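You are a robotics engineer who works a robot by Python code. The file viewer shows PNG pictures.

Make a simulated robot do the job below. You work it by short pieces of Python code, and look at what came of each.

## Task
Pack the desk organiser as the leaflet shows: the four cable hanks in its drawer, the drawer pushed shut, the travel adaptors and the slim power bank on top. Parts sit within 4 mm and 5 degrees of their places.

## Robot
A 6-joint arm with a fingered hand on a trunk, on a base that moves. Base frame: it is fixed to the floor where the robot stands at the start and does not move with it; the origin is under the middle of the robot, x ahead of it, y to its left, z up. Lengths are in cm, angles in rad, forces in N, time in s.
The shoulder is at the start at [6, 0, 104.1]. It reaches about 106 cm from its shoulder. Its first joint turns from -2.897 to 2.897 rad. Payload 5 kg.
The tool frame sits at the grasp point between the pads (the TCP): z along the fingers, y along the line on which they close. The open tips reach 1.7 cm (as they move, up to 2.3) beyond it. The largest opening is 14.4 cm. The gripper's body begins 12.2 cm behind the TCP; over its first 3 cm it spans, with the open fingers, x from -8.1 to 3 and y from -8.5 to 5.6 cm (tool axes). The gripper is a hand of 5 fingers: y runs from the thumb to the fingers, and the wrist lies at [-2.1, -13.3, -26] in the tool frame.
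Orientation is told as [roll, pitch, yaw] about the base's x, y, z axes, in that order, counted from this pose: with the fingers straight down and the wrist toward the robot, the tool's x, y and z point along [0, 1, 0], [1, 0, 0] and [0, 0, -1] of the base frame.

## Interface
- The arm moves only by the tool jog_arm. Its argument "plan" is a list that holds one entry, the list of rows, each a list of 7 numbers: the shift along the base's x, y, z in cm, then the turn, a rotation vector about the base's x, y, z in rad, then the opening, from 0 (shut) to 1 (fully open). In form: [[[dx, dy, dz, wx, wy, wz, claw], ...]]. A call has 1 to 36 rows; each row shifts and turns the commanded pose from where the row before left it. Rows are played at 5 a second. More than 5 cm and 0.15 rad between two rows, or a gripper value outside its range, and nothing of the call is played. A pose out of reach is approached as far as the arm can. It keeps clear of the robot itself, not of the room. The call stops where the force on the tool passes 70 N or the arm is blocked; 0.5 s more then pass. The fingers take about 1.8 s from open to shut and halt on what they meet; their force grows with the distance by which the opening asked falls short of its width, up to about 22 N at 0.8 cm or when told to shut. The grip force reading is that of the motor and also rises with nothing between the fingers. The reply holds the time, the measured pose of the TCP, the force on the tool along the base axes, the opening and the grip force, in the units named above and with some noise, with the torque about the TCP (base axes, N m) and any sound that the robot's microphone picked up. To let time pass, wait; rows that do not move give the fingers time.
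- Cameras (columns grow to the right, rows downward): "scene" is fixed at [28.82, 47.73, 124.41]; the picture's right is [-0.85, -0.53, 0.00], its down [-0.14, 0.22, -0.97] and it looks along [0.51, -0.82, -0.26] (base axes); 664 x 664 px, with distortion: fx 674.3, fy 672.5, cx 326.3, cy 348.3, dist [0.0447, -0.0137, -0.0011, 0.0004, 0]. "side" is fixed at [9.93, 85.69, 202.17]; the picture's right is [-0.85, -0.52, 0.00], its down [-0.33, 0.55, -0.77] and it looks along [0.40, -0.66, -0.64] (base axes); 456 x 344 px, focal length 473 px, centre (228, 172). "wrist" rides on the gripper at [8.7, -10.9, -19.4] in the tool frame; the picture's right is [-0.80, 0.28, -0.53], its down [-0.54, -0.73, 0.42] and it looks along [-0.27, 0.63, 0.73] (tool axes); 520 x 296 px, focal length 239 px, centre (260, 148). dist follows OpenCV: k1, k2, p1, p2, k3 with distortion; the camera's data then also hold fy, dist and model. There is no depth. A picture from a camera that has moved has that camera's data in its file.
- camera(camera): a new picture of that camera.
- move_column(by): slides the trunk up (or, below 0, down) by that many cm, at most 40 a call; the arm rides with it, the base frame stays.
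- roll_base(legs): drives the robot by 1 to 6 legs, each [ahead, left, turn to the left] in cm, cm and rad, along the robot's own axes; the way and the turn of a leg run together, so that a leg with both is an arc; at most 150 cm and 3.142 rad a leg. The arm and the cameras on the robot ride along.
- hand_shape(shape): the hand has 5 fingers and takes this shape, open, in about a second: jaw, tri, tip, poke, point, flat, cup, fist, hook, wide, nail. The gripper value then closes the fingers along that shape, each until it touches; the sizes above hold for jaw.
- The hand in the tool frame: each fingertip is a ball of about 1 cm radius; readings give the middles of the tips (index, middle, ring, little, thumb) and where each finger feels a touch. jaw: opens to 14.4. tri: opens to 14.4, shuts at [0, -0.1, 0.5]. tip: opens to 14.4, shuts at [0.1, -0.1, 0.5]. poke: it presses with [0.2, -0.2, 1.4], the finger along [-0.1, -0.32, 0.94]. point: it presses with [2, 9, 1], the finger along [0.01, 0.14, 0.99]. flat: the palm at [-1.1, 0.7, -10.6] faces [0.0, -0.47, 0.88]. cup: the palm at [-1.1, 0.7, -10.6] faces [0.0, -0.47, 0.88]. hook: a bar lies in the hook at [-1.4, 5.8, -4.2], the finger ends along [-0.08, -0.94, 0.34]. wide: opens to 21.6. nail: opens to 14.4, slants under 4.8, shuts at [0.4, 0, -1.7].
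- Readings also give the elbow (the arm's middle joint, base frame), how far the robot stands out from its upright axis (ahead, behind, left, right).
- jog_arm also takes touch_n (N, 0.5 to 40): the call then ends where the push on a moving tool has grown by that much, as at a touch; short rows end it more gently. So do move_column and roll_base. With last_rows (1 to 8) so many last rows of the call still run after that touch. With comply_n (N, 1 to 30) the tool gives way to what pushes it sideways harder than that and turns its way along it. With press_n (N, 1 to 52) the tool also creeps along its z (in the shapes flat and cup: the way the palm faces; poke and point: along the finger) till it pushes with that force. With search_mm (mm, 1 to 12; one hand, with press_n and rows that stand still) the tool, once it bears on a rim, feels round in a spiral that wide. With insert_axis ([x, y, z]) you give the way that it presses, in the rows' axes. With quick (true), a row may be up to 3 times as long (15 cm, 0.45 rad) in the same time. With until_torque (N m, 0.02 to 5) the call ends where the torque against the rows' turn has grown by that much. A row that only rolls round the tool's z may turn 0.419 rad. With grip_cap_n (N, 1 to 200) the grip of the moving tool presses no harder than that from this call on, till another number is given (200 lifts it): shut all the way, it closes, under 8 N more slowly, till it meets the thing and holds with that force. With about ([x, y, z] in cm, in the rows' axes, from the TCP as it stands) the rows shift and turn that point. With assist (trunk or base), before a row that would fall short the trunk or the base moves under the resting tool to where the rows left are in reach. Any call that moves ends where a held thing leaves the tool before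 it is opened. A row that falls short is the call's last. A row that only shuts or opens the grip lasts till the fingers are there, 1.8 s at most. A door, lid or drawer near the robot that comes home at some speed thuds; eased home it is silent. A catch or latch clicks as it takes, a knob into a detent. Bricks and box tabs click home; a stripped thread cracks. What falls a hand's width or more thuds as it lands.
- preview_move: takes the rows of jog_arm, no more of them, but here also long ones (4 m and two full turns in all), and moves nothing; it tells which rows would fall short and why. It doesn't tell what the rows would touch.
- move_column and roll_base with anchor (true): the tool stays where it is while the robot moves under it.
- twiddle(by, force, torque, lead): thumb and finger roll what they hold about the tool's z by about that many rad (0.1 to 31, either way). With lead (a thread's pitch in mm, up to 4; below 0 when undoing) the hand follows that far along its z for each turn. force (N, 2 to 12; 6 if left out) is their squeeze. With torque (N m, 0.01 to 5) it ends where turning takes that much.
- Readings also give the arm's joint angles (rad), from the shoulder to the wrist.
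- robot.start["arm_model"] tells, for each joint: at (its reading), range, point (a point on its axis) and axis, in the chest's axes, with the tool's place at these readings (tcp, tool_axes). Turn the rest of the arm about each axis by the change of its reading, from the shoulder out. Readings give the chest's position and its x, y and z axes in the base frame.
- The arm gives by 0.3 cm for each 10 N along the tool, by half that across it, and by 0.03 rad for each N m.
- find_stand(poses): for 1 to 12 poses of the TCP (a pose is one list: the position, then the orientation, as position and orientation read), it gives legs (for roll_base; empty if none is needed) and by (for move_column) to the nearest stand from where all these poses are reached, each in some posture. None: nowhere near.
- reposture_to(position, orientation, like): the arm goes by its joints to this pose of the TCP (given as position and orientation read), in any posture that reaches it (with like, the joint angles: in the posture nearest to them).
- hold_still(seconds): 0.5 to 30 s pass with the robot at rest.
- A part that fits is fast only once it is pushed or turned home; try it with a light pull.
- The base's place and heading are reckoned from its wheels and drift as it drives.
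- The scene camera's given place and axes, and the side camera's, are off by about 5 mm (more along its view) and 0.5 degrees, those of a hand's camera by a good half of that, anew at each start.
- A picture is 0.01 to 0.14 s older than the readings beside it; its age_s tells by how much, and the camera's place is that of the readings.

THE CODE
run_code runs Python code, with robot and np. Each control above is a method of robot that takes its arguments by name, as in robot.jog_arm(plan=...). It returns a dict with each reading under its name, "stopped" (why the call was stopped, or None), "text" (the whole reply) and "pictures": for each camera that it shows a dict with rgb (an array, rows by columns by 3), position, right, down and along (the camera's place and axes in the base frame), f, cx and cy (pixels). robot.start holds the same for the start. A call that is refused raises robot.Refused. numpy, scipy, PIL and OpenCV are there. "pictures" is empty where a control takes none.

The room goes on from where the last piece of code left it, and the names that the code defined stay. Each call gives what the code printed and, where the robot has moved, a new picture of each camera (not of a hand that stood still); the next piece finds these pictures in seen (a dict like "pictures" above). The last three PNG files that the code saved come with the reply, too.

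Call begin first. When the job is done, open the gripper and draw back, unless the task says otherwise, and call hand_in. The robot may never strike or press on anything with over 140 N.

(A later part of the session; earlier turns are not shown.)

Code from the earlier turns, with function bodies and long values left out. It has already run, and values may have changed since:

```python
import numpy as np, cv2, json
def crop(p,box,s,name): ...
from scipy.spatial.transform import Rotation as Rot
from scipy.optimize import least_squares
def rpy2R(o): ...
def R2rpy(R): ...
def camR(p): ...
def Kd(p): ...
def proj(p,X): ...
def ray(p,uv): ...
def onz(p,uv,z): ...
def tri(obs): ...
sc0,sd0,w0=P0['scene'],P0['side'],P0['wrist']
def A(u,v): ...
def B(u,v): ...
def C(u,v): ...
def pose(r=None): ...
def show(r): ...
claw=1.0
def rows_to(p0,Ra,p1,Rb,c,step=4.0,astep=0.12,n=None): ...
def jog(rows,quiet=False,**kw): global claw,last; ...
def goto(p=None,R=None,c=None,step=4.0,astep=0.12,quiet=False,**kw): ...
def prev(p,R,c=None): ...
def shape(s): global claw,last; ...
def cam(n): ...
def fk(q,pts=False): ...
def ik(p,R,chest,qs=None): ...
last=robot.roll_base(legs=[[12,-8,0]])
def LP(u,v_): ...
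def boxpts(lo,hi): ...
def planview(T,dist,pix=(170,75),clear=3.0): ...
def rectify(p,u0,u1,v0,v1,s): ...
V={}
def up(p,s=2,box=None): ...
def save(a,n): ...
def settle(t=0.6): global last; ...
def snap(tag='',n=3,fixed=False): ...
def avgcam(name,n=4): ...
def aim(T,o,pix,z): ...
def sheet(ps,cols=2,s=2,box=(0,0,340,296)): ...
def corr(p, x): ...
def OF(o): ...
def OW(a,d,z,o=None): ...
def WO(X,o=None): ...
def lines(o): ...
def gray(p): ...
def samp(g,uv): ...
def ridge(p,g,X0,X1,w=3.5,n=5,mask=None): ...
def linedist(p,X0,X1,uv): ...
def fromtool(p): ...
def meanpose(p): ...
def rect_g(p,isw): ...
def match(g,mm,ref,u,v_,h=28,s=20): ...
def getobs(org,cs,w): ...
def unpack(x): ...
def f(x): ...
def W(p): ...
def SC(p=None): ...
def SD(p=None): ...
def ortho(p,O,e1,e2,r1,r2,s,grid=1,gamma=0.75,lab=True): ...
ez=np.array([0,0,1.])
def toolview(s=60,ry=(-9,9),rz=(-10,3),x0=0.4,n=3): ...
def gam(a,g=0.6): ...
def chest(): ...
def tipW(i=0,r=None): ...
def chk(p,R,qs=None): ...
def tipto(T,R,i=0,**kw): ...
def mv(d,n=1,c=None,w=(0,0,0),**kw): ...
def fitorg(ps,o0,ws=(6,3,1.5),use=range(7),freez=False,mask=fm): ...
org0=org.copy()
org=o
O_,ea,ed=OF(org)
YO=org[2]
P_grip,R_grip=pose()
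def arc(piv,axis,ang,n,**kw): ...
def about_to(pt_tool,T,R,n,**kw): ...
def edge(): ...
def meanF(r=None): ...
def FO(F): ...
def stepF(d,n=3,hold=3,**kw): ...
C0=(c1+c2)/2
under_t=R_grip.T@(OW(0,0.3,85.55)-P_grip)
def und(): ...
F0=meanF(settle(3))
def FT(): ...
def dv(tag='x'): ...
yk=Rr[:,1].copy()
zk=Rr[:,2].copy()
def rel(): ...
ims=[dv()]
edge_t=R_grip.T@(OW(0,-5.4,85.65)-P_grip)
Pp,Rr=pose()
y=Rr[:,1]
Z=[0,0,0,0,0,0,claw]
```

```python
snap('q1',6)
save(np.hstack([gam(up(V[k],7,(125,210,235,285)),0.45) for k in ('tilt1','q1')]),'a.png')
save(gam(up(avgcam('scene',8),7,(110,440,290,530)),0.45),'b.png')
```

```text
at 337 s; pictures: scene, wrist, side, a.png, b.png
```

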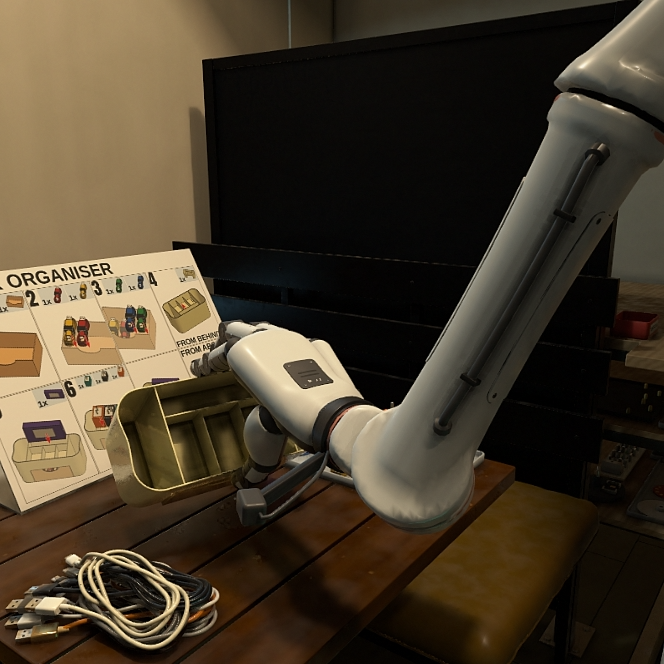

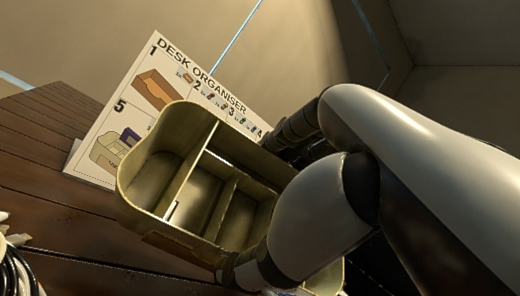

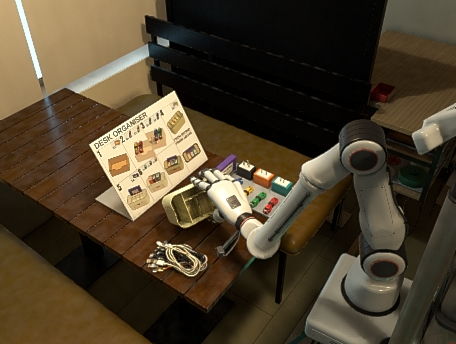

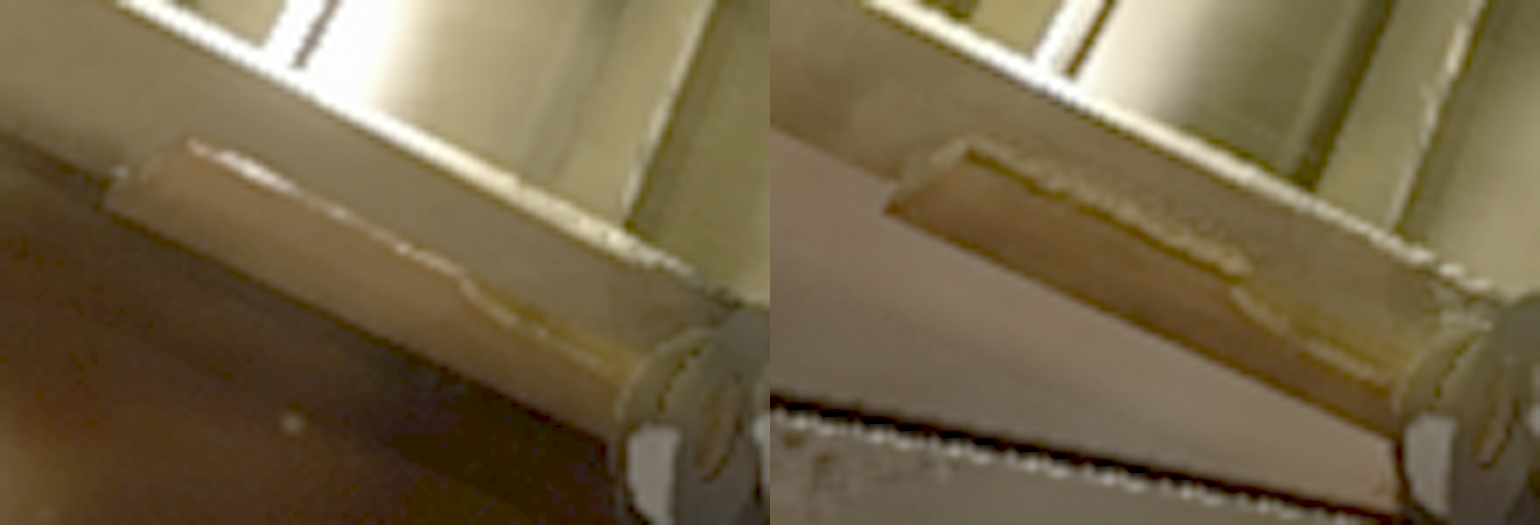

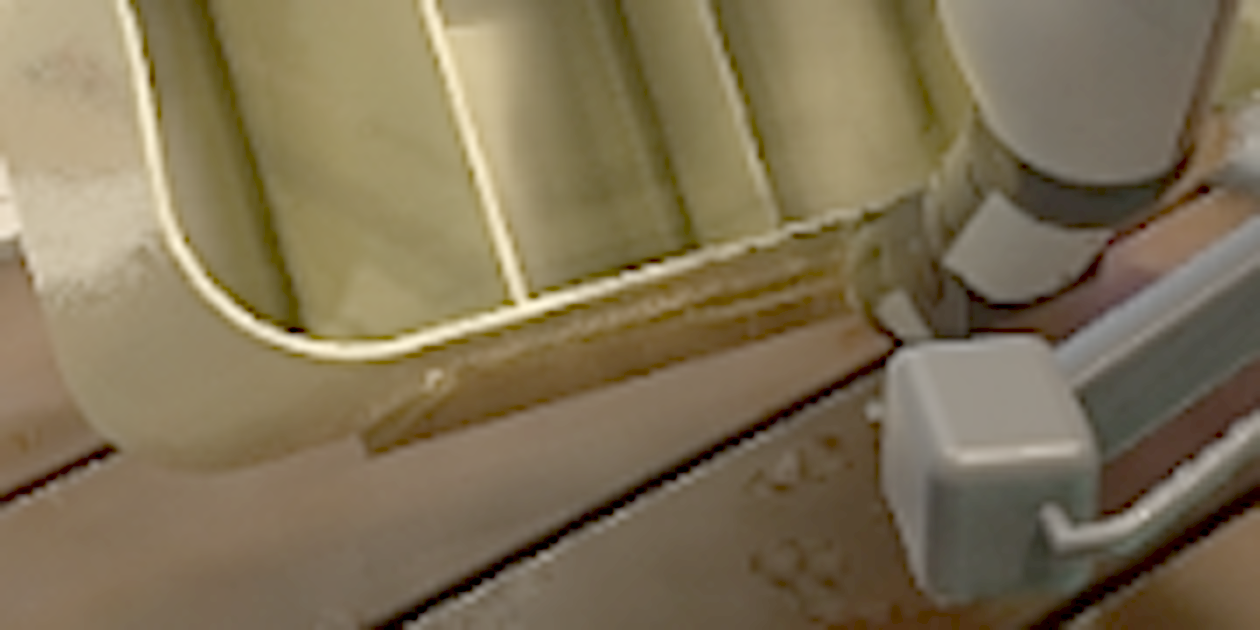

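```python
mv(-y*2.6,6,quiet=True); settle(); print(edge())
r=jog([[*map(float,-y*0.6),0,0,0,claw],[*map(float,y*8),0,0,0,claw],[*map(float,-y*4.5),0,0,0,claw],Z,Z,Z],quick=True,quiet=True); settle(1); print(edge(),meanF()); show(r)
snap('q2',6)
save(np.hstack([gam(up(V[k],7,(125,210,235,285)),0.45) for k in ('q1','q2')]),'a.png')
```

```text
[-0.039 -3.309 85.91 ]
[ 0.101 -1.441 88.29 ] [ 0.19 -0.02 -1.73]
t 340.9 pos [75.17, -6.21, 97.68] ori [0.007, -0.93, -0.436] F [-0.8, 0.4, -0.9] T [0.03, 0.08, 0.01] w 11.8 gf 16.1 stop None
   | mean force: [-1.11, 0.64, -2.08]
   | touch: [[0.91, 5.41, -1.23], [-1.49, 5.48, 0.47], -, -, [-0.05, -5.6, 0.3]]
   | joints allow a turn about the tool's z of: [1.571, -0.175]
at 342 s; pictures: scene, wrist, side, a.png
```

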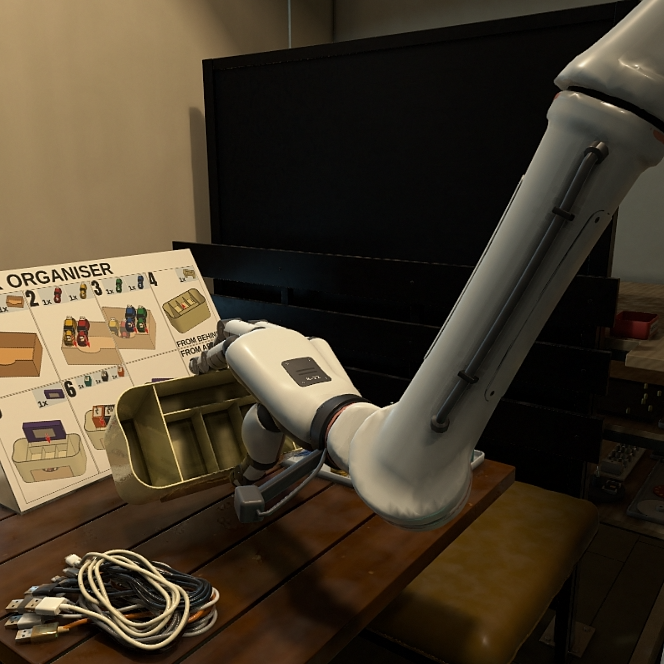

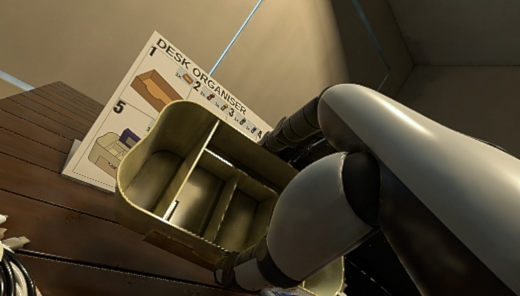

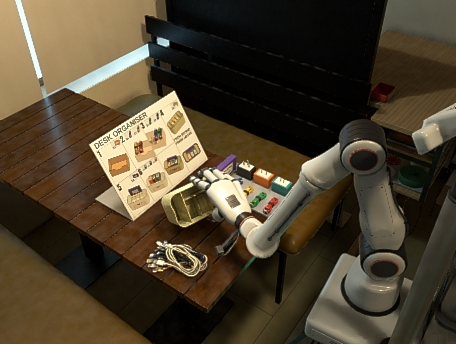

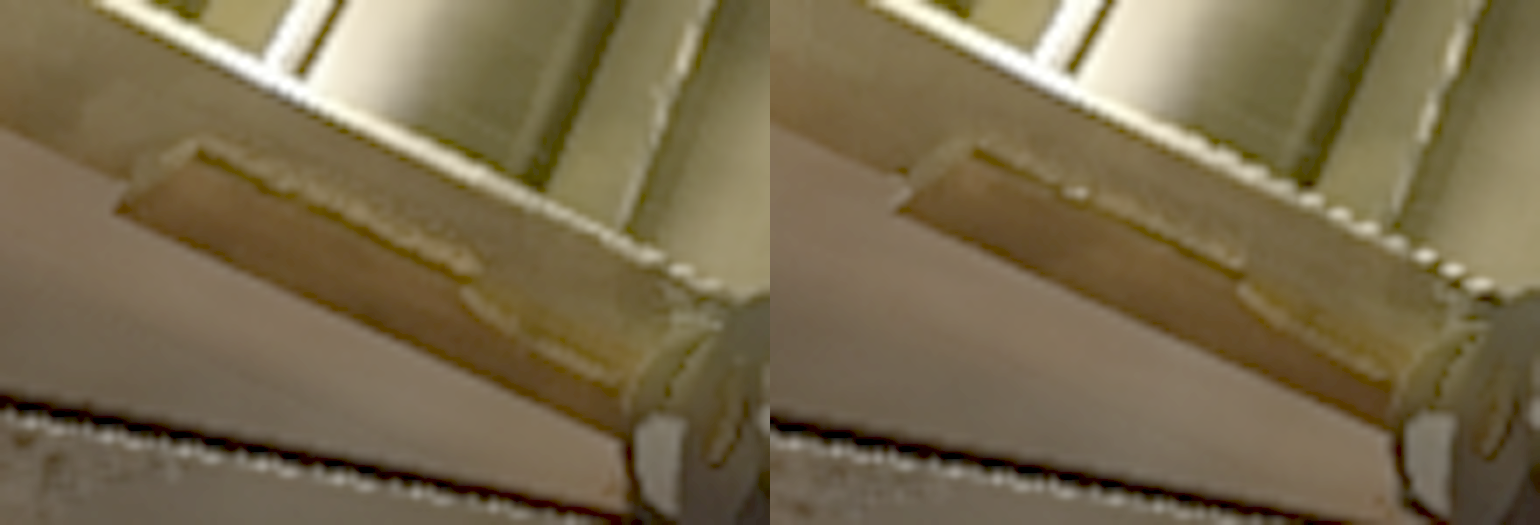

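```python
about_to(edge_t,OW(0,-6,91),rpy2R([0,-0.37,YO-0.1]),16,quiet=True); v=snap('inhand',6)
# body pose in the tool frame, from the rim lines in the wrist picture
def fit_inhand(v,T0,mask,ws=(5,2.5,1.5),use=range(7)):
    p=W(v); Pp,Rr=v['pose']; g=gray(p); R_,t_=T0
    Ls=lines(org)
    def X(x,pt): return Pp+Rr@(Rot.from_rotvec(x[:3]).as_matrix()@R_@(np.array(pt)-[0,0,93])+t_+x[3:])
    x=np.zeros(6)
    for w in ws:
        ob=[]
        for li in use:
            a,b=Ls[li]; u=ridge(p,g,X(x,a),X(x,b),w,n=6,mask=mask)
            if len(u)>=1: ob.append((li,np.array(u)))
        r=least_squares(lambda x:np.concatenate([linedist(p,X(x,Ls[li][0]),X(x,Ls[li][1]),u)/0.3 for li,u in ob]+[x[:3]/0.05,x[3:]/0.4]),x,loss='cauchy'); x=r.x
    print(x,[(li,len(u)) for li,u in ob],np.median(abs(r.fun)))
    return Rot.from_rotvec(x[:3]).as_matrix()@R_,t_+x[3:]
jm=np.zeros((296,520),np.uint8); cv2.fillPoly(jm,[np.array([[210,262],[262,235],[275,190],[298,170],[262,150],[262,130],[320,80],[520,80],[520,296],[210,296]])],1)
Rb0=R_grip.T@np.array([ea,ed,ez]).T; tb0=R_grip.T@(OW(0,0,93.25)-P_grip)
Rb,tb=fit_inhand(v,(Rb0,tb0),jm); print(Rb,tb)
def body_t(a,d,z): return Rb@np.array([a,d,z-93])+tb
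print(body_t(0,4.85,85.0),body_t(0,0.3,85.2),under_t)
rear_t=body_t(0,4.85,85.0)
for yaw in (-0.6,-0.75):
    R=rpy2R([0,-0.37,yaw]); q=chk(C0-R@rear_t,R); J=fk(q,True)[2]+chest(); print(J[3:].round(0),np.linalg.norm(J-sc0['position'],axis=1).round(0))
save(gam(up(sd0,6,(370,90,456,200))),'a.png')
```

```text
[ 0.006  0.03  -0.021  0.165  0.296  0.15 ] [(0, 6), (2, 2), (3, 2), (4, 4), (5, 6)] 0.13148030628819163
[[-0.999  0.022 -0.027]
 [ 0.022  1.     0.001]
 [ 0.027  0.    -1.   ]] [0.13  0.077 0.751]
[0.45  4.918 8.75 ] [0.346 0.37  8.548] [-0.058  0.119  8.299]
[49.83 24.76 91.38] [ 0.   -0.37 -0.6 ] [-1.29  0.27  2.08 -1.46  1.66  1.89] err 0.00
[[ 25.  16. 131.]
 [ 31.  35. 111.]
 [ 36.  32. 107.]] [68. 60. 45. 32. 18. 24.]
[50.5  25.71 91.38] [ 0.   -0.37 -0.75] [-1.26  0.37  1.94 -1.44  1.79  1.85] err 0.00
[[ 27.  19. 130.]
 [ 33.  39. 111.]
 [ 37.  35. 107.]] [68. 60. 42. 29. 17. 23.]
at 347 s; pictures: scene, wrist, side, a.png
```

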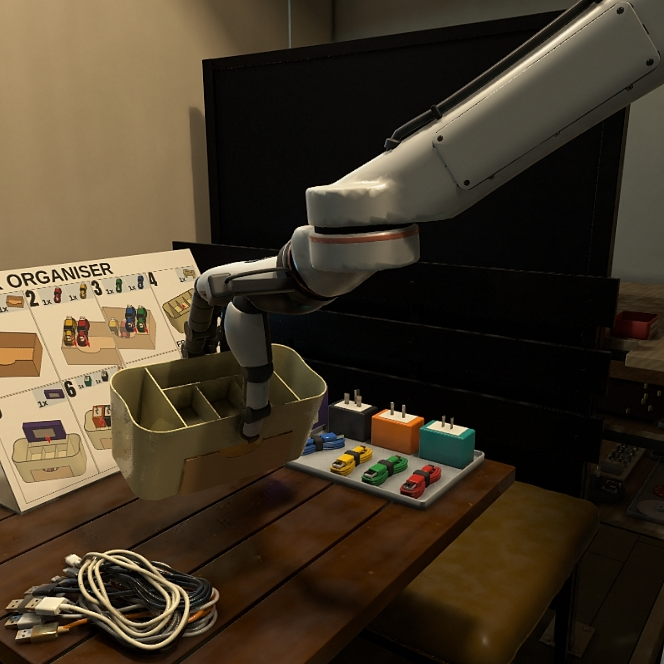

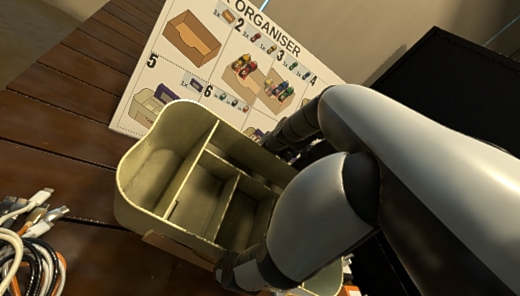

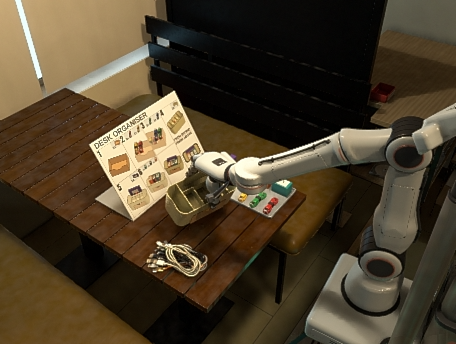

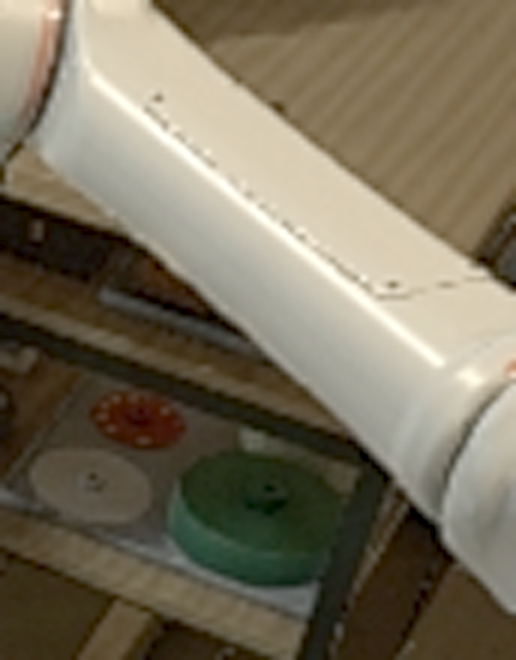

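```python
ims=[];cv=[]
for p,o_ in [([64,3,102],[0,-0.2,-0.3]),([57,6,101],[0,-0.3,-0.3]),([52,9,100],[0,-0.37,-0.3])]:
    goto(p,o_,step=2,astep=0.05,quiet=True); v=W(snap('cn')); cv.append(v)
    print(proj(v,C0)); ims.append(ortho(v,[0,0,85],[0,-1,0],[1,0,0],(-24,-17),(53,60),70,gamma=0.45))
save(np.hstack(ims),'a.png')
```

```text
[[-31.126 321.572]]
[[ 36.877 252.382]]
[[ 82.508 221.084]]
at 352 s; pictures: scene, wrist, side, a.png
```

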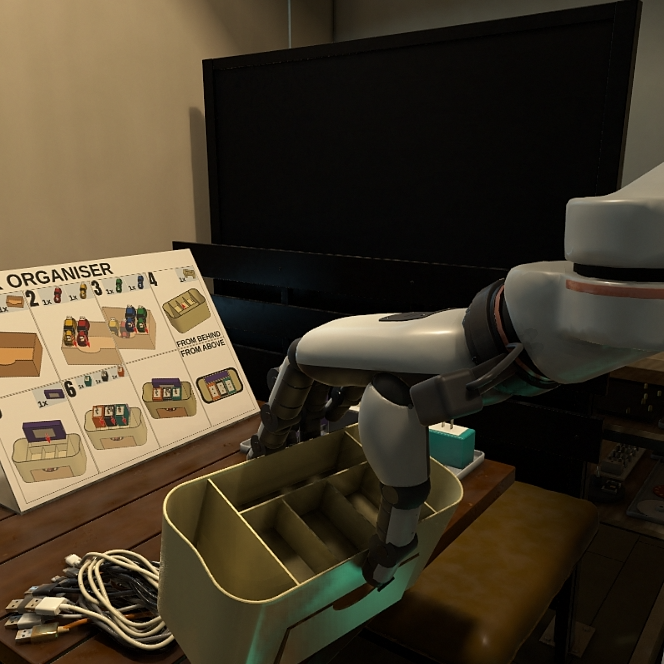

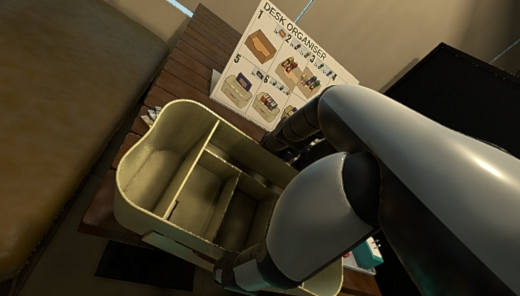

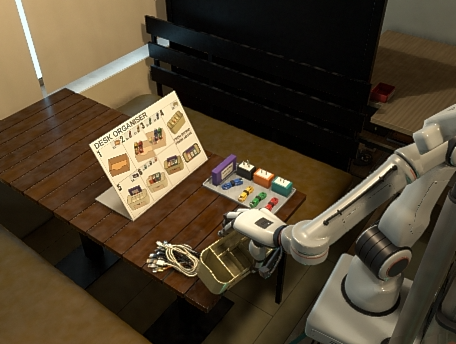

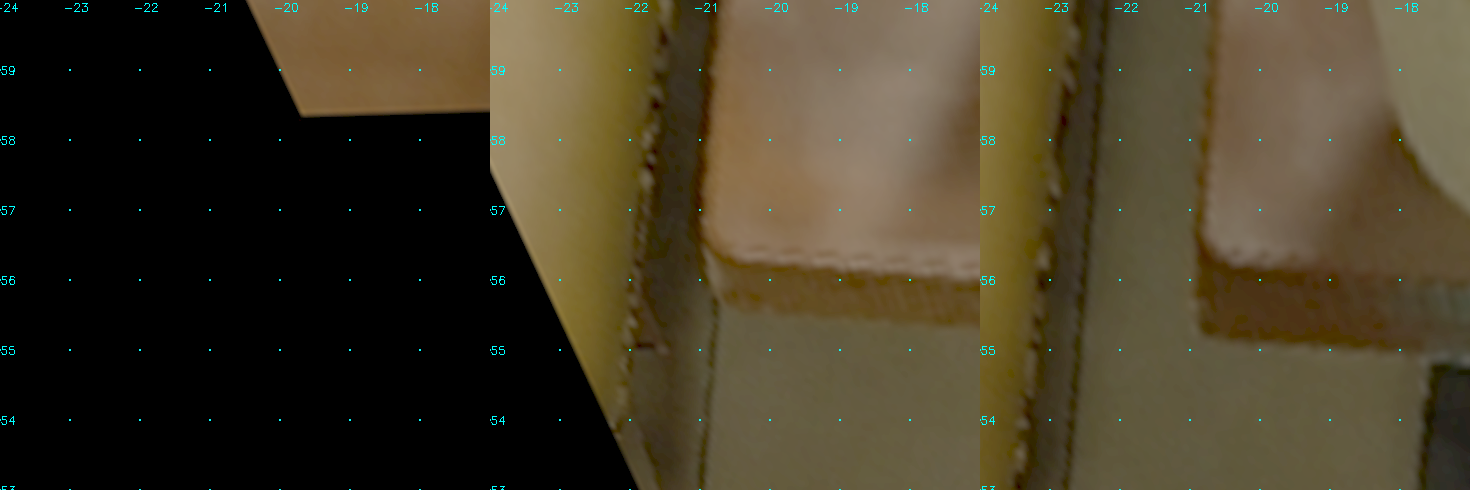

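```python
C0=np.array([56.3,20.97,85.0]); yawk=-0.66
Rk=rpy2R([0,-0.37,yawk]); dk=np.array([np.cos(yawk),np.sin(yawk),0]); ak=np.array([dk[1],-dk[0],0])
def rear():
    Pp,Rr=pose(); d=Pp+Rr@rear_t-C0; return np.array([d@ak,d@dk,d[2]]).round(2)
def FK_(): 
    F=meanF()-F0; return np.array([F@ak,F@dk,F[2]]).round(2)
about_to(rear_t,C0+dk*0.35+[0,0,9],Rk,14,quiet=True)
about_to(rear_t,C0+dk*0.35+[0,0,1.2],Rk,8,quiet=True,touch_n=3); settle(); print(rear())
about_to(rear_t,C0+dk*0.35+[0,0,0.6],Rk,4,quiet=True); F0=meanF(settle(3)); print(rear(),F0)
ims=[dv()]
r=mv([0,0,-1.2],24,touch_n=2,quiet=True); settle(1.5); print(rear(),FK_())
ims.append(dv()); save(np.hstack(ims),'a.png')
```

```text
[-0.14  0.42  1.3 ]
[0.27 0.37 0.52] [-0.13  0.07 -1.82]
t 368.1 pos [50.04, 24.99, 91.3] ori [-0.001, -0.369, -0.66] F [-0.5, 0.6, -2.1] T [0.02, 0.01, 0.02] w 11.64 gf 16.1 stop stopped in row 16: the force on the tool changed by as much as was asked; the commanded pose now lies on the row's line, as far along as the tool got
   | touch: [[0.89, 5.55, -1.23], [-1.56, 5.39, 0.5], -, -, [0.02, -5.6, 0.27]]
   | joints allow a turn about the tool's z of: [1.92, -1.571]
   | stopped in row 16: the force on the tool changed by as much as was asked; the commanded pose now lies on the row's line, as far along as the tool got
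[ 0.21  0.34 -0.09] [-0.14 -0.37  1.05]
at 370 s; pictures: scene, wrist, side, a.png
```

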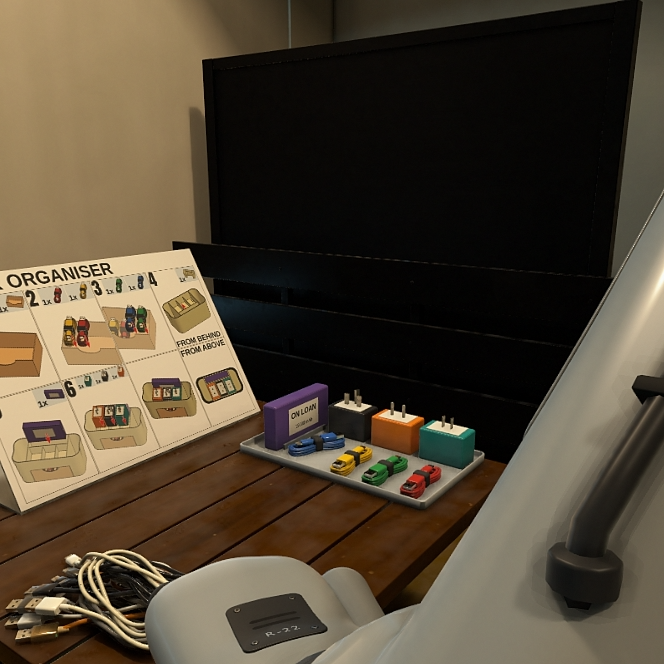

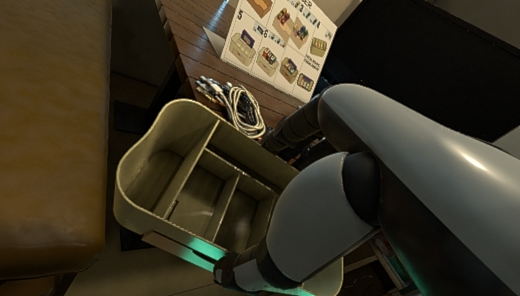

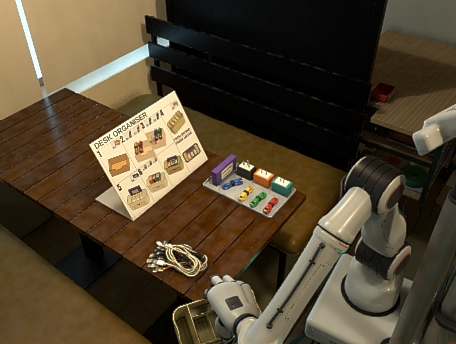

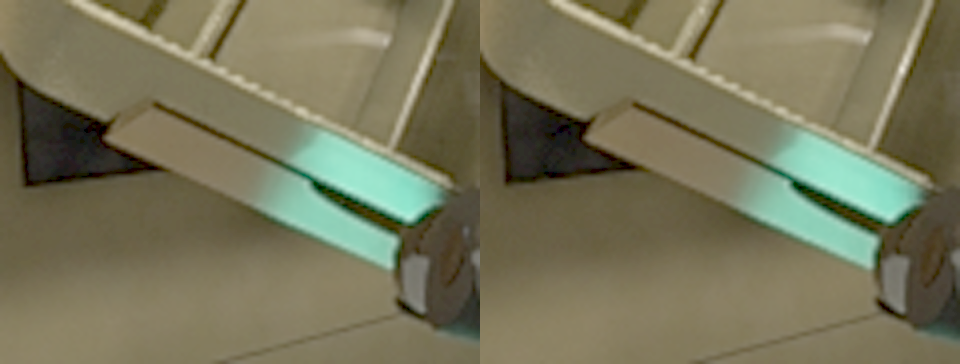

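```python
def dragstep(dL,dth,dz):
    n=3; Pp,Rr=pose(); ab=Rr@rear_t
    row=[*map(float,dk*dL/n+np.array([0,0,dz/n])),*map(float,ak*dth/n),claw]
    jog([row]*n,quiet=True,about=[float(x) for x in ab]); settle(1.0)
ims=[]; th=0.37; Lc=0.35
for i in range(9):
    F=FK_(); dz=float(np.clip((F[2]-2.5)*0.02,-0.04,0.08))
    Lc+=0.15; thn=min(0.37,max(0.24,np.arctan(0.36/Lc)))
    dragstep(0.15,thn-th,dz); th=thn
    print(i,rear(),round(th,3),FK_()); ims.append(dv())
    if FK_()[1]<-7: break
while len(ims)%3: ims.append(ims[-1]*0)
save(np.vstack([np.hstack(ims[i:i+3]) for i in range(0,len(ims),3)]),'a.png')
```

```text
0 [ 0.18  0.44 -0.08] 0.37 [-0.09 -1.59  2.34]
1 [ 0.12  0.66 -0.11] 0.37 [-0.25 -0.3   1.59]
2 [0.15 0.79 0.05] 0.37 [ 0.3  -0.7   2.89]
3 [ 0.19  0.87 -0.09] 0.362 [-0.29 -0.5   2.29]
4 [ 0.07  1.06 -0.1 ] 0.316 [-0.19 -0.6   2.03]
5 [ 0.06  1.3  -0.04] 0.28 [-0.82 -0.76  2.22]
6 [0.23 1.28 0.03] 0.252 [ 0.34 -0.33  1.61]
7 [ 0.23  1.49 -0.05] 0.24 [-0.23 -0.26  1.93]
8 [0.11 1.62 0.01] 0.24 [ 0.15 -0.25  3.3 ]
at 391 s; pictures: scene, wrist, side, a.png
```

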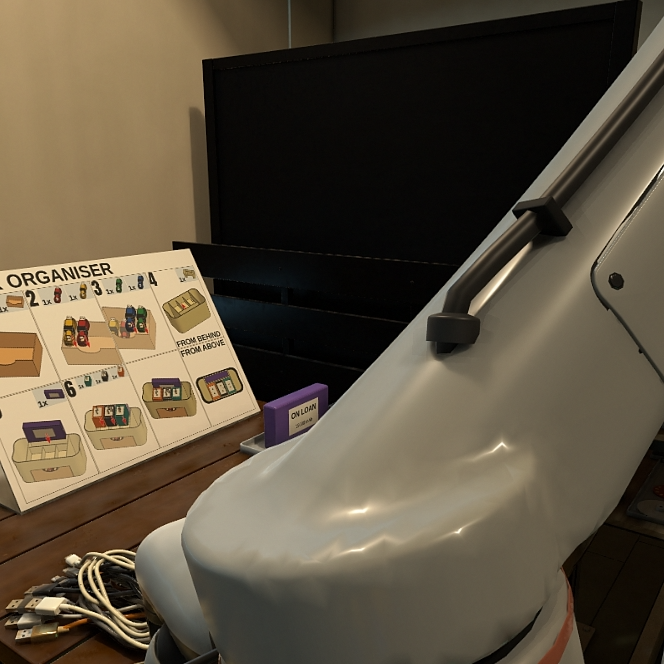

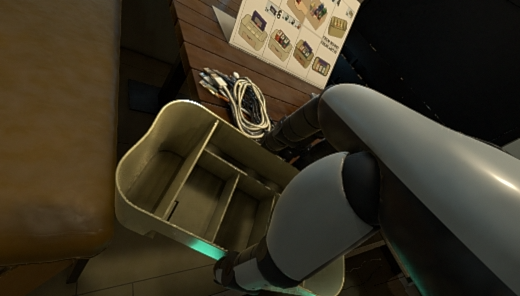

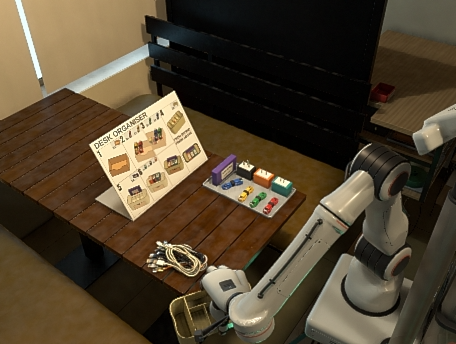

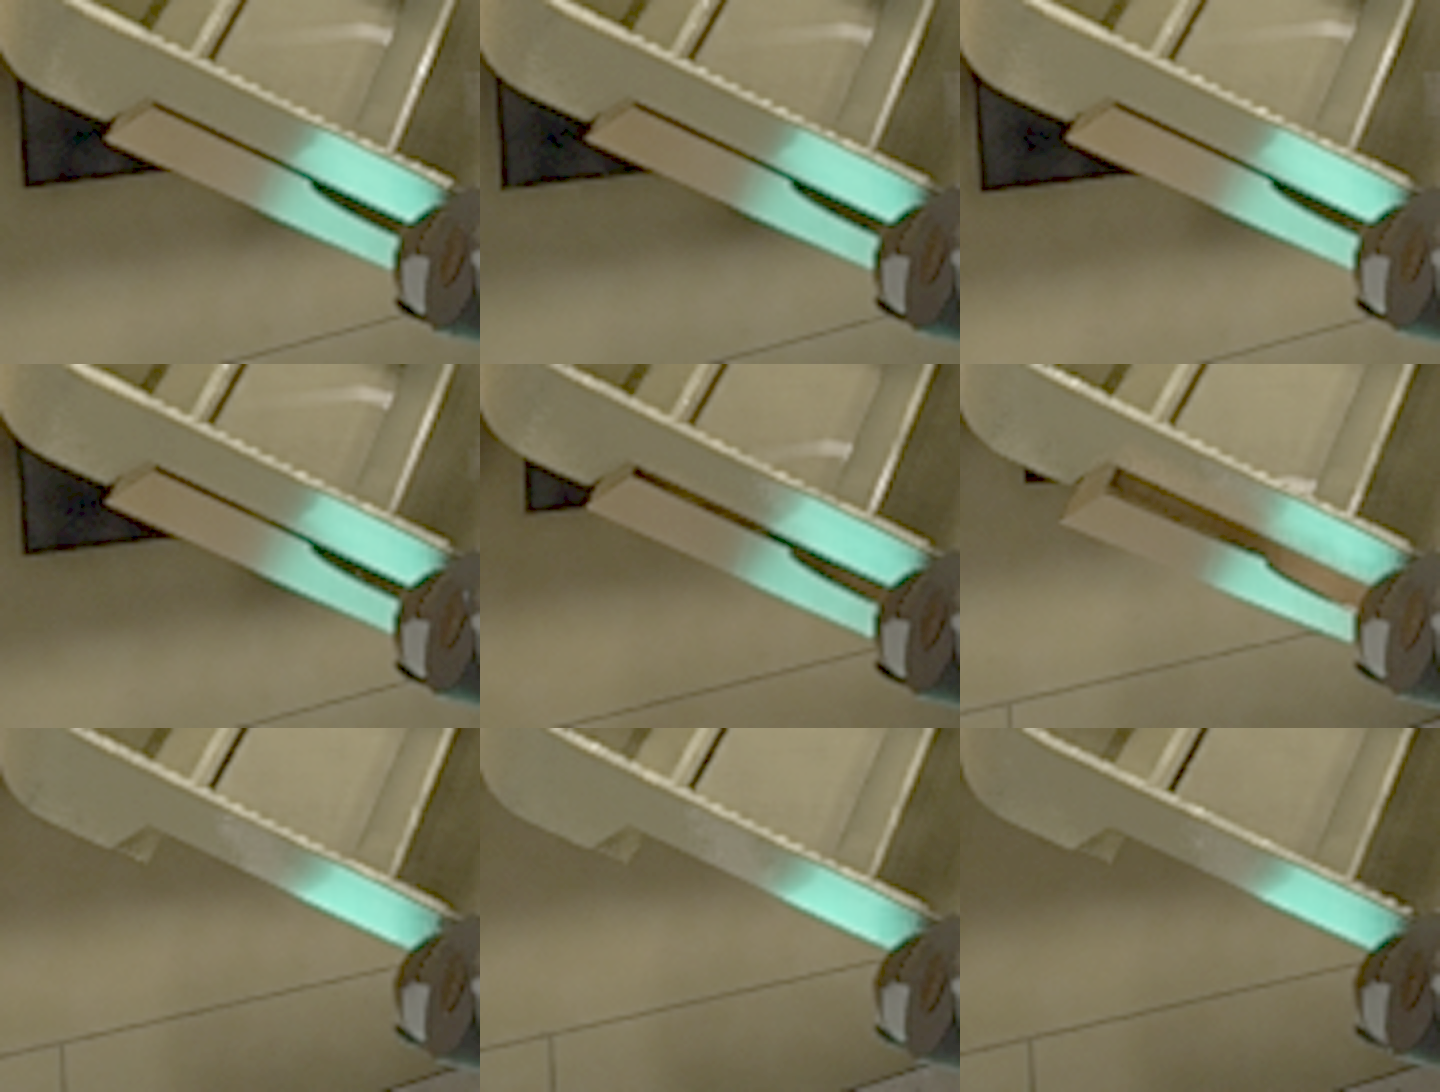

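```python
mv([0,0,3],4,quiet=True); print(meanF(settle(3)))
goto([52,16,102],[0,0.0,-0.6],step=2,astep=0.05,quiet=True); 
goto([54,12,104],[0,0.35,-0.3],step=2,astep=0.05,quiet=True)
v=snap('floor'); show(last)
save(gam(up(v,2.5),0.45),'a.png')
save(gam(up(avgcam('side',6),4,(120,200,400,344)),0.45),'b.png')
```

```text
[ 0.08 -0.01 -1.4 ]
t 400.2 pos [54.05, 12.05, 104.12] ori [0.008, 0.351, -0.296] F [-0.7, -0.2, -1.2] T [-0.01, -0.03, -0.03] w 11.16 gf 16.0 stop None
   | mean force: [0.19, 0.24, -1.34]
   | touch: [[0.78, 5.85, 0.44], [-1.49, 5.81, 0.53], [-3.91, 5.88, -0.01], -, [-0.03, -5.1, 0.53]]
at 400 s; pictures: scene, wrist, side, a.png, b.png
```

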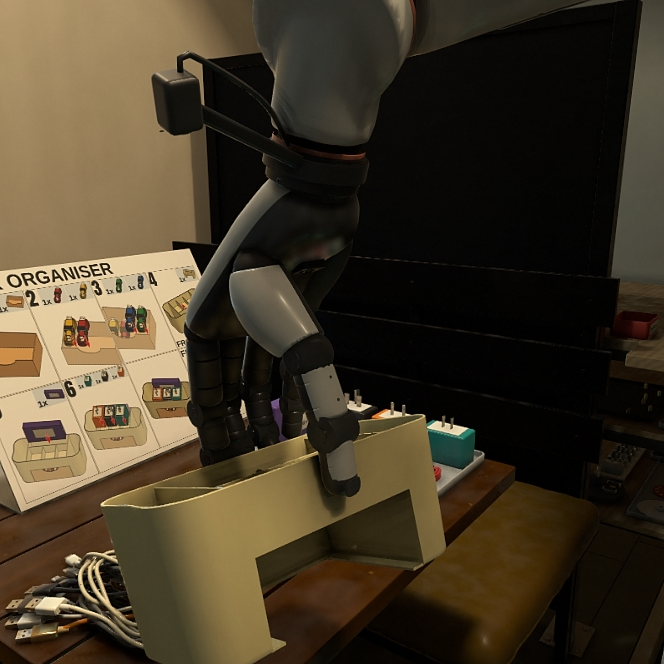

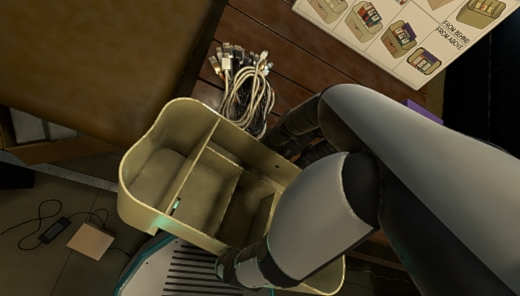

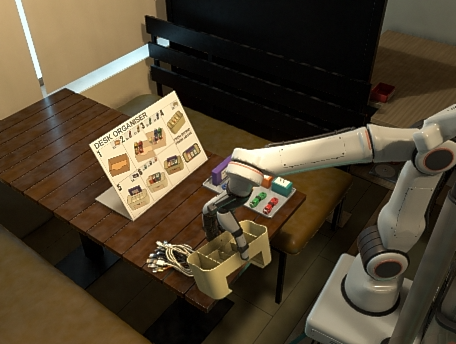

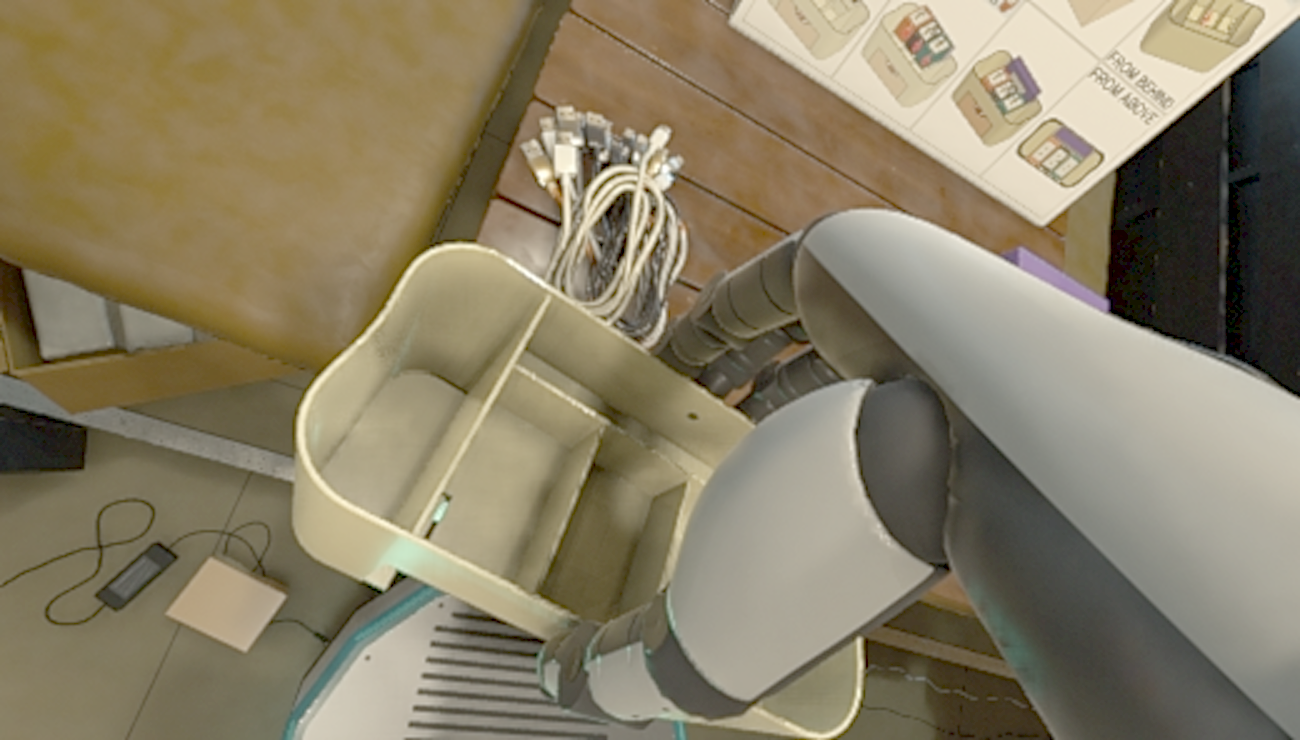

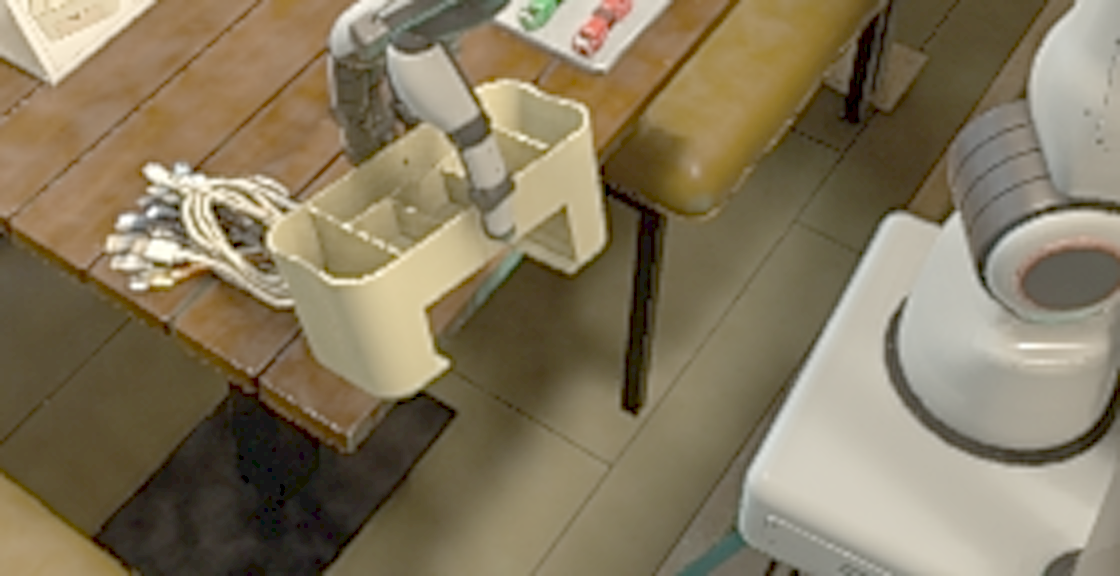

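```python
vf=W(v); print('drawer on floor',onz(vf,(91,241),5),[onz(vf,(a/2.5,b/2.5),5.1) for a,b in [(165,612),(213,555),(288,597),(246,652)]])
goto([62,3,104],[0,0,-0.3],step=2,astep=0.05,quiet=True)
goto([78.5,-7.6,97],[0,0,org0[2]],step=2,astep=0.05,quiet=True)
v=snap('inhand2',6); show(last)
Rb,tb=fit_inhand(v,(Rb,tb),jm); print(Rb,tb)
Pp,Rr=pose(); im=up(v,3,(100,80,360,296)).copy()
for a,b in lines(org):
    uv=(proj(W(v),[Pp+Rr@body_t(*a),Pp+Rr@body_t(*b)])-[100,80])*3; cv2.line(im,tuple(uv[0].astype(int)),tuple(uv[1].astype(int)),(255,0,0),1)
save(im,'a.png')
```

```text
drawer on floor [27.583 37.807  5.   ] [array([25.131, 45.578,  5.1  ]), array([34.439, 42.069,  5.1  ]), array([29.599, 29.532,  5.1  ]), array([20.553, 32.881,  5.1  ])]
t 406.3 pos [78.53, -7.45, 97.11] ori [0.0, -0.001, -0.295] F [-0.8, -0.6, -1.5] T [0.02, 0.03, -0.01] w 11.16 gf 16.0 stop None
   | mean force: [0.04, -0.17, -1.39]
   | touch: [[0.79, 5.79, 0.33], [-1.65, 5.82, 0.53], [-3.86, 5.8, 0.05], -, [0.08, -5.18, 0.52]]
[ 0.001 -0.025  0.015  0.012  0.299  0.09 ] [(0, 6), (2, 2), (3, 2), (4, 4), (5, 6)] 0.16130413152241813
[[-1.     0.006 -0.002]
 [ 0.006  1.     0.002]
 [ 0.002  0.002 -1.   ]] [0.142 0.375 0.841]
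at 406 s; pictures: scene, wrist, side, a.png
```

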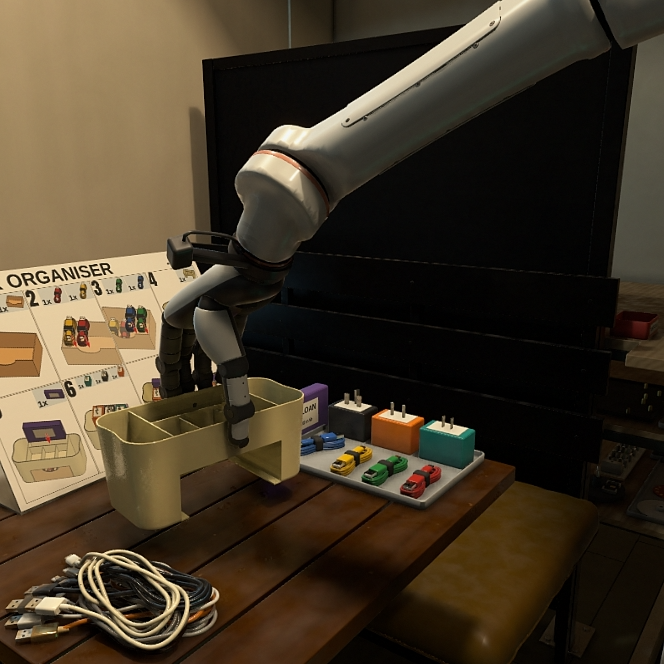

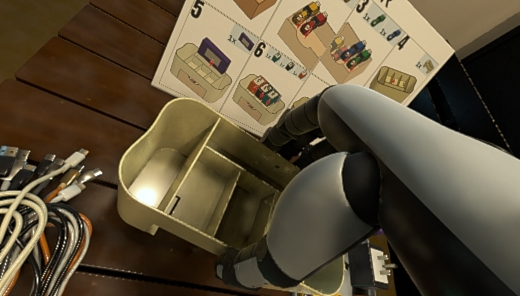

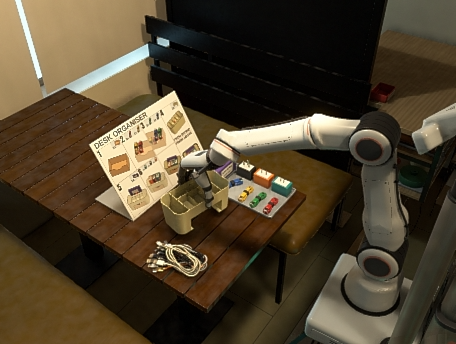

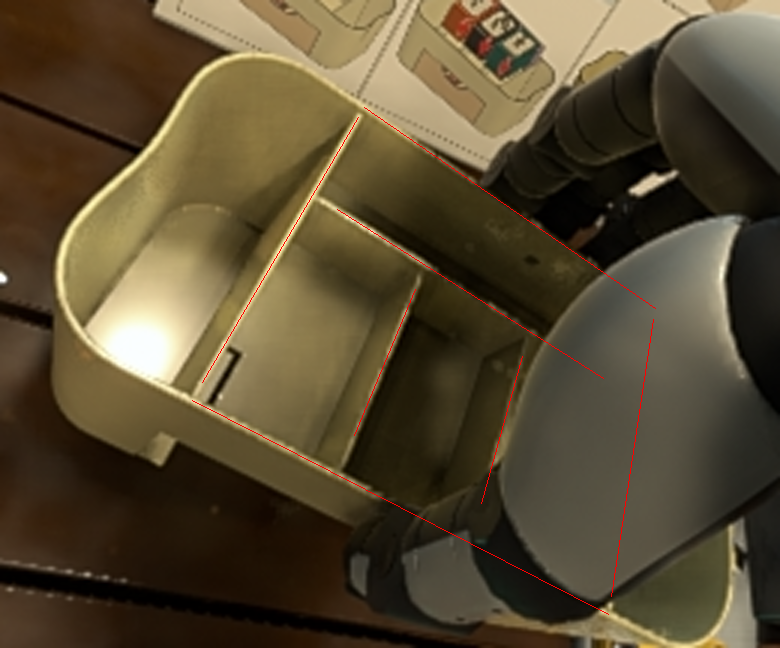

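```python
R=rpy2R([0,0,org0[2]])
about_to(body_t(0,0,85),[org0[0],org0[1],85.7],R,6,quiet=True)
r=mv([0,0,-1.2],16,touch_n=2,quiet=True); settle(1); Pp,Rr=pose(); print(Pp+Rr@body_t(0,0,85),meanF())
jog([[0,0,0,0,0,0,0.85]]*3+[[0,0,0,0,0,0,0.98]]*3,quiet=True); settle(); show(last)
mv([0,0,12],6,quiet=True)
shape('fist')
goto([60,8,108],[0,0.3,0],quiet=True)
goto([46,18,104],[0,0.55,0.3],quiet=True)
v=W(snap('floor2')); print(last['joint angles'])
save(gam(up(v,2.5),0.45),'a.png')
save(ortho(v,[0,0,0],[0,-1,0],[1,0,0],(-100,10),(-30,80),9,grid=10,gamma=0.45),'b.png')
```

```text
t 410.7 pos [78.25, -7.77, 93.89] ori [0.0, -0.001, -0.292] F [0.7, 0.5, -0.1] T [0.13, 0.03, 0.0] w 11.22 gf 15.9 stop stopped in row 12: the force on the tool changed by as much as was asked; the commanded pose now lies on the row's line, as far along as the tool got
   | touch: [[0.85, 5.7, 0.27], [-1.59, 5.72, 0.49], [-3.93, 5.78, -0.14], -, [-0.04, -5.27, 0.54]]
   | joints allow a turn about the tool's z of: [2.443, 0.0]
   | stopped in row 12: the force on the tool changed by as much as was asked; the commanded pose now lies on the row's line, as far along as the tool got
[78.65  -7.725 85.05 ] [-0.04 -0.19  0.13]
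t 415.0 pos [78.27, -7.8, 93.9] ori [-0.002, -0.001, -0.292] F [-0.9, 0.8, -0.2] T [-0.02, -0.03, 0.01] w 13.74 gf 0.1 stop None
   | mean force: [-0.18, -0.16, -0.17]
t 418.3 pos [78.18, -7.8, 105.88] ori [-0.001, -0.002, -0.296] F [0.6, -0.1, 0.2] T [-0.01, -0.01, -0.05] w 0.0 gf 0.0 stop None
[[0.78, -0.77, -7.99], [-1.4, -1.23, -7.49], [-3.55, -1.51, -8.34], [-5.27, -1.38, -8.82], [2.78, 2.97, -2.86]]
[-0.67, -0.15, 0.0, 1.97, -0.452, 1.461, -0.035]
at 423 s; pictures: scene, wrist, side, a.png, b.png
```

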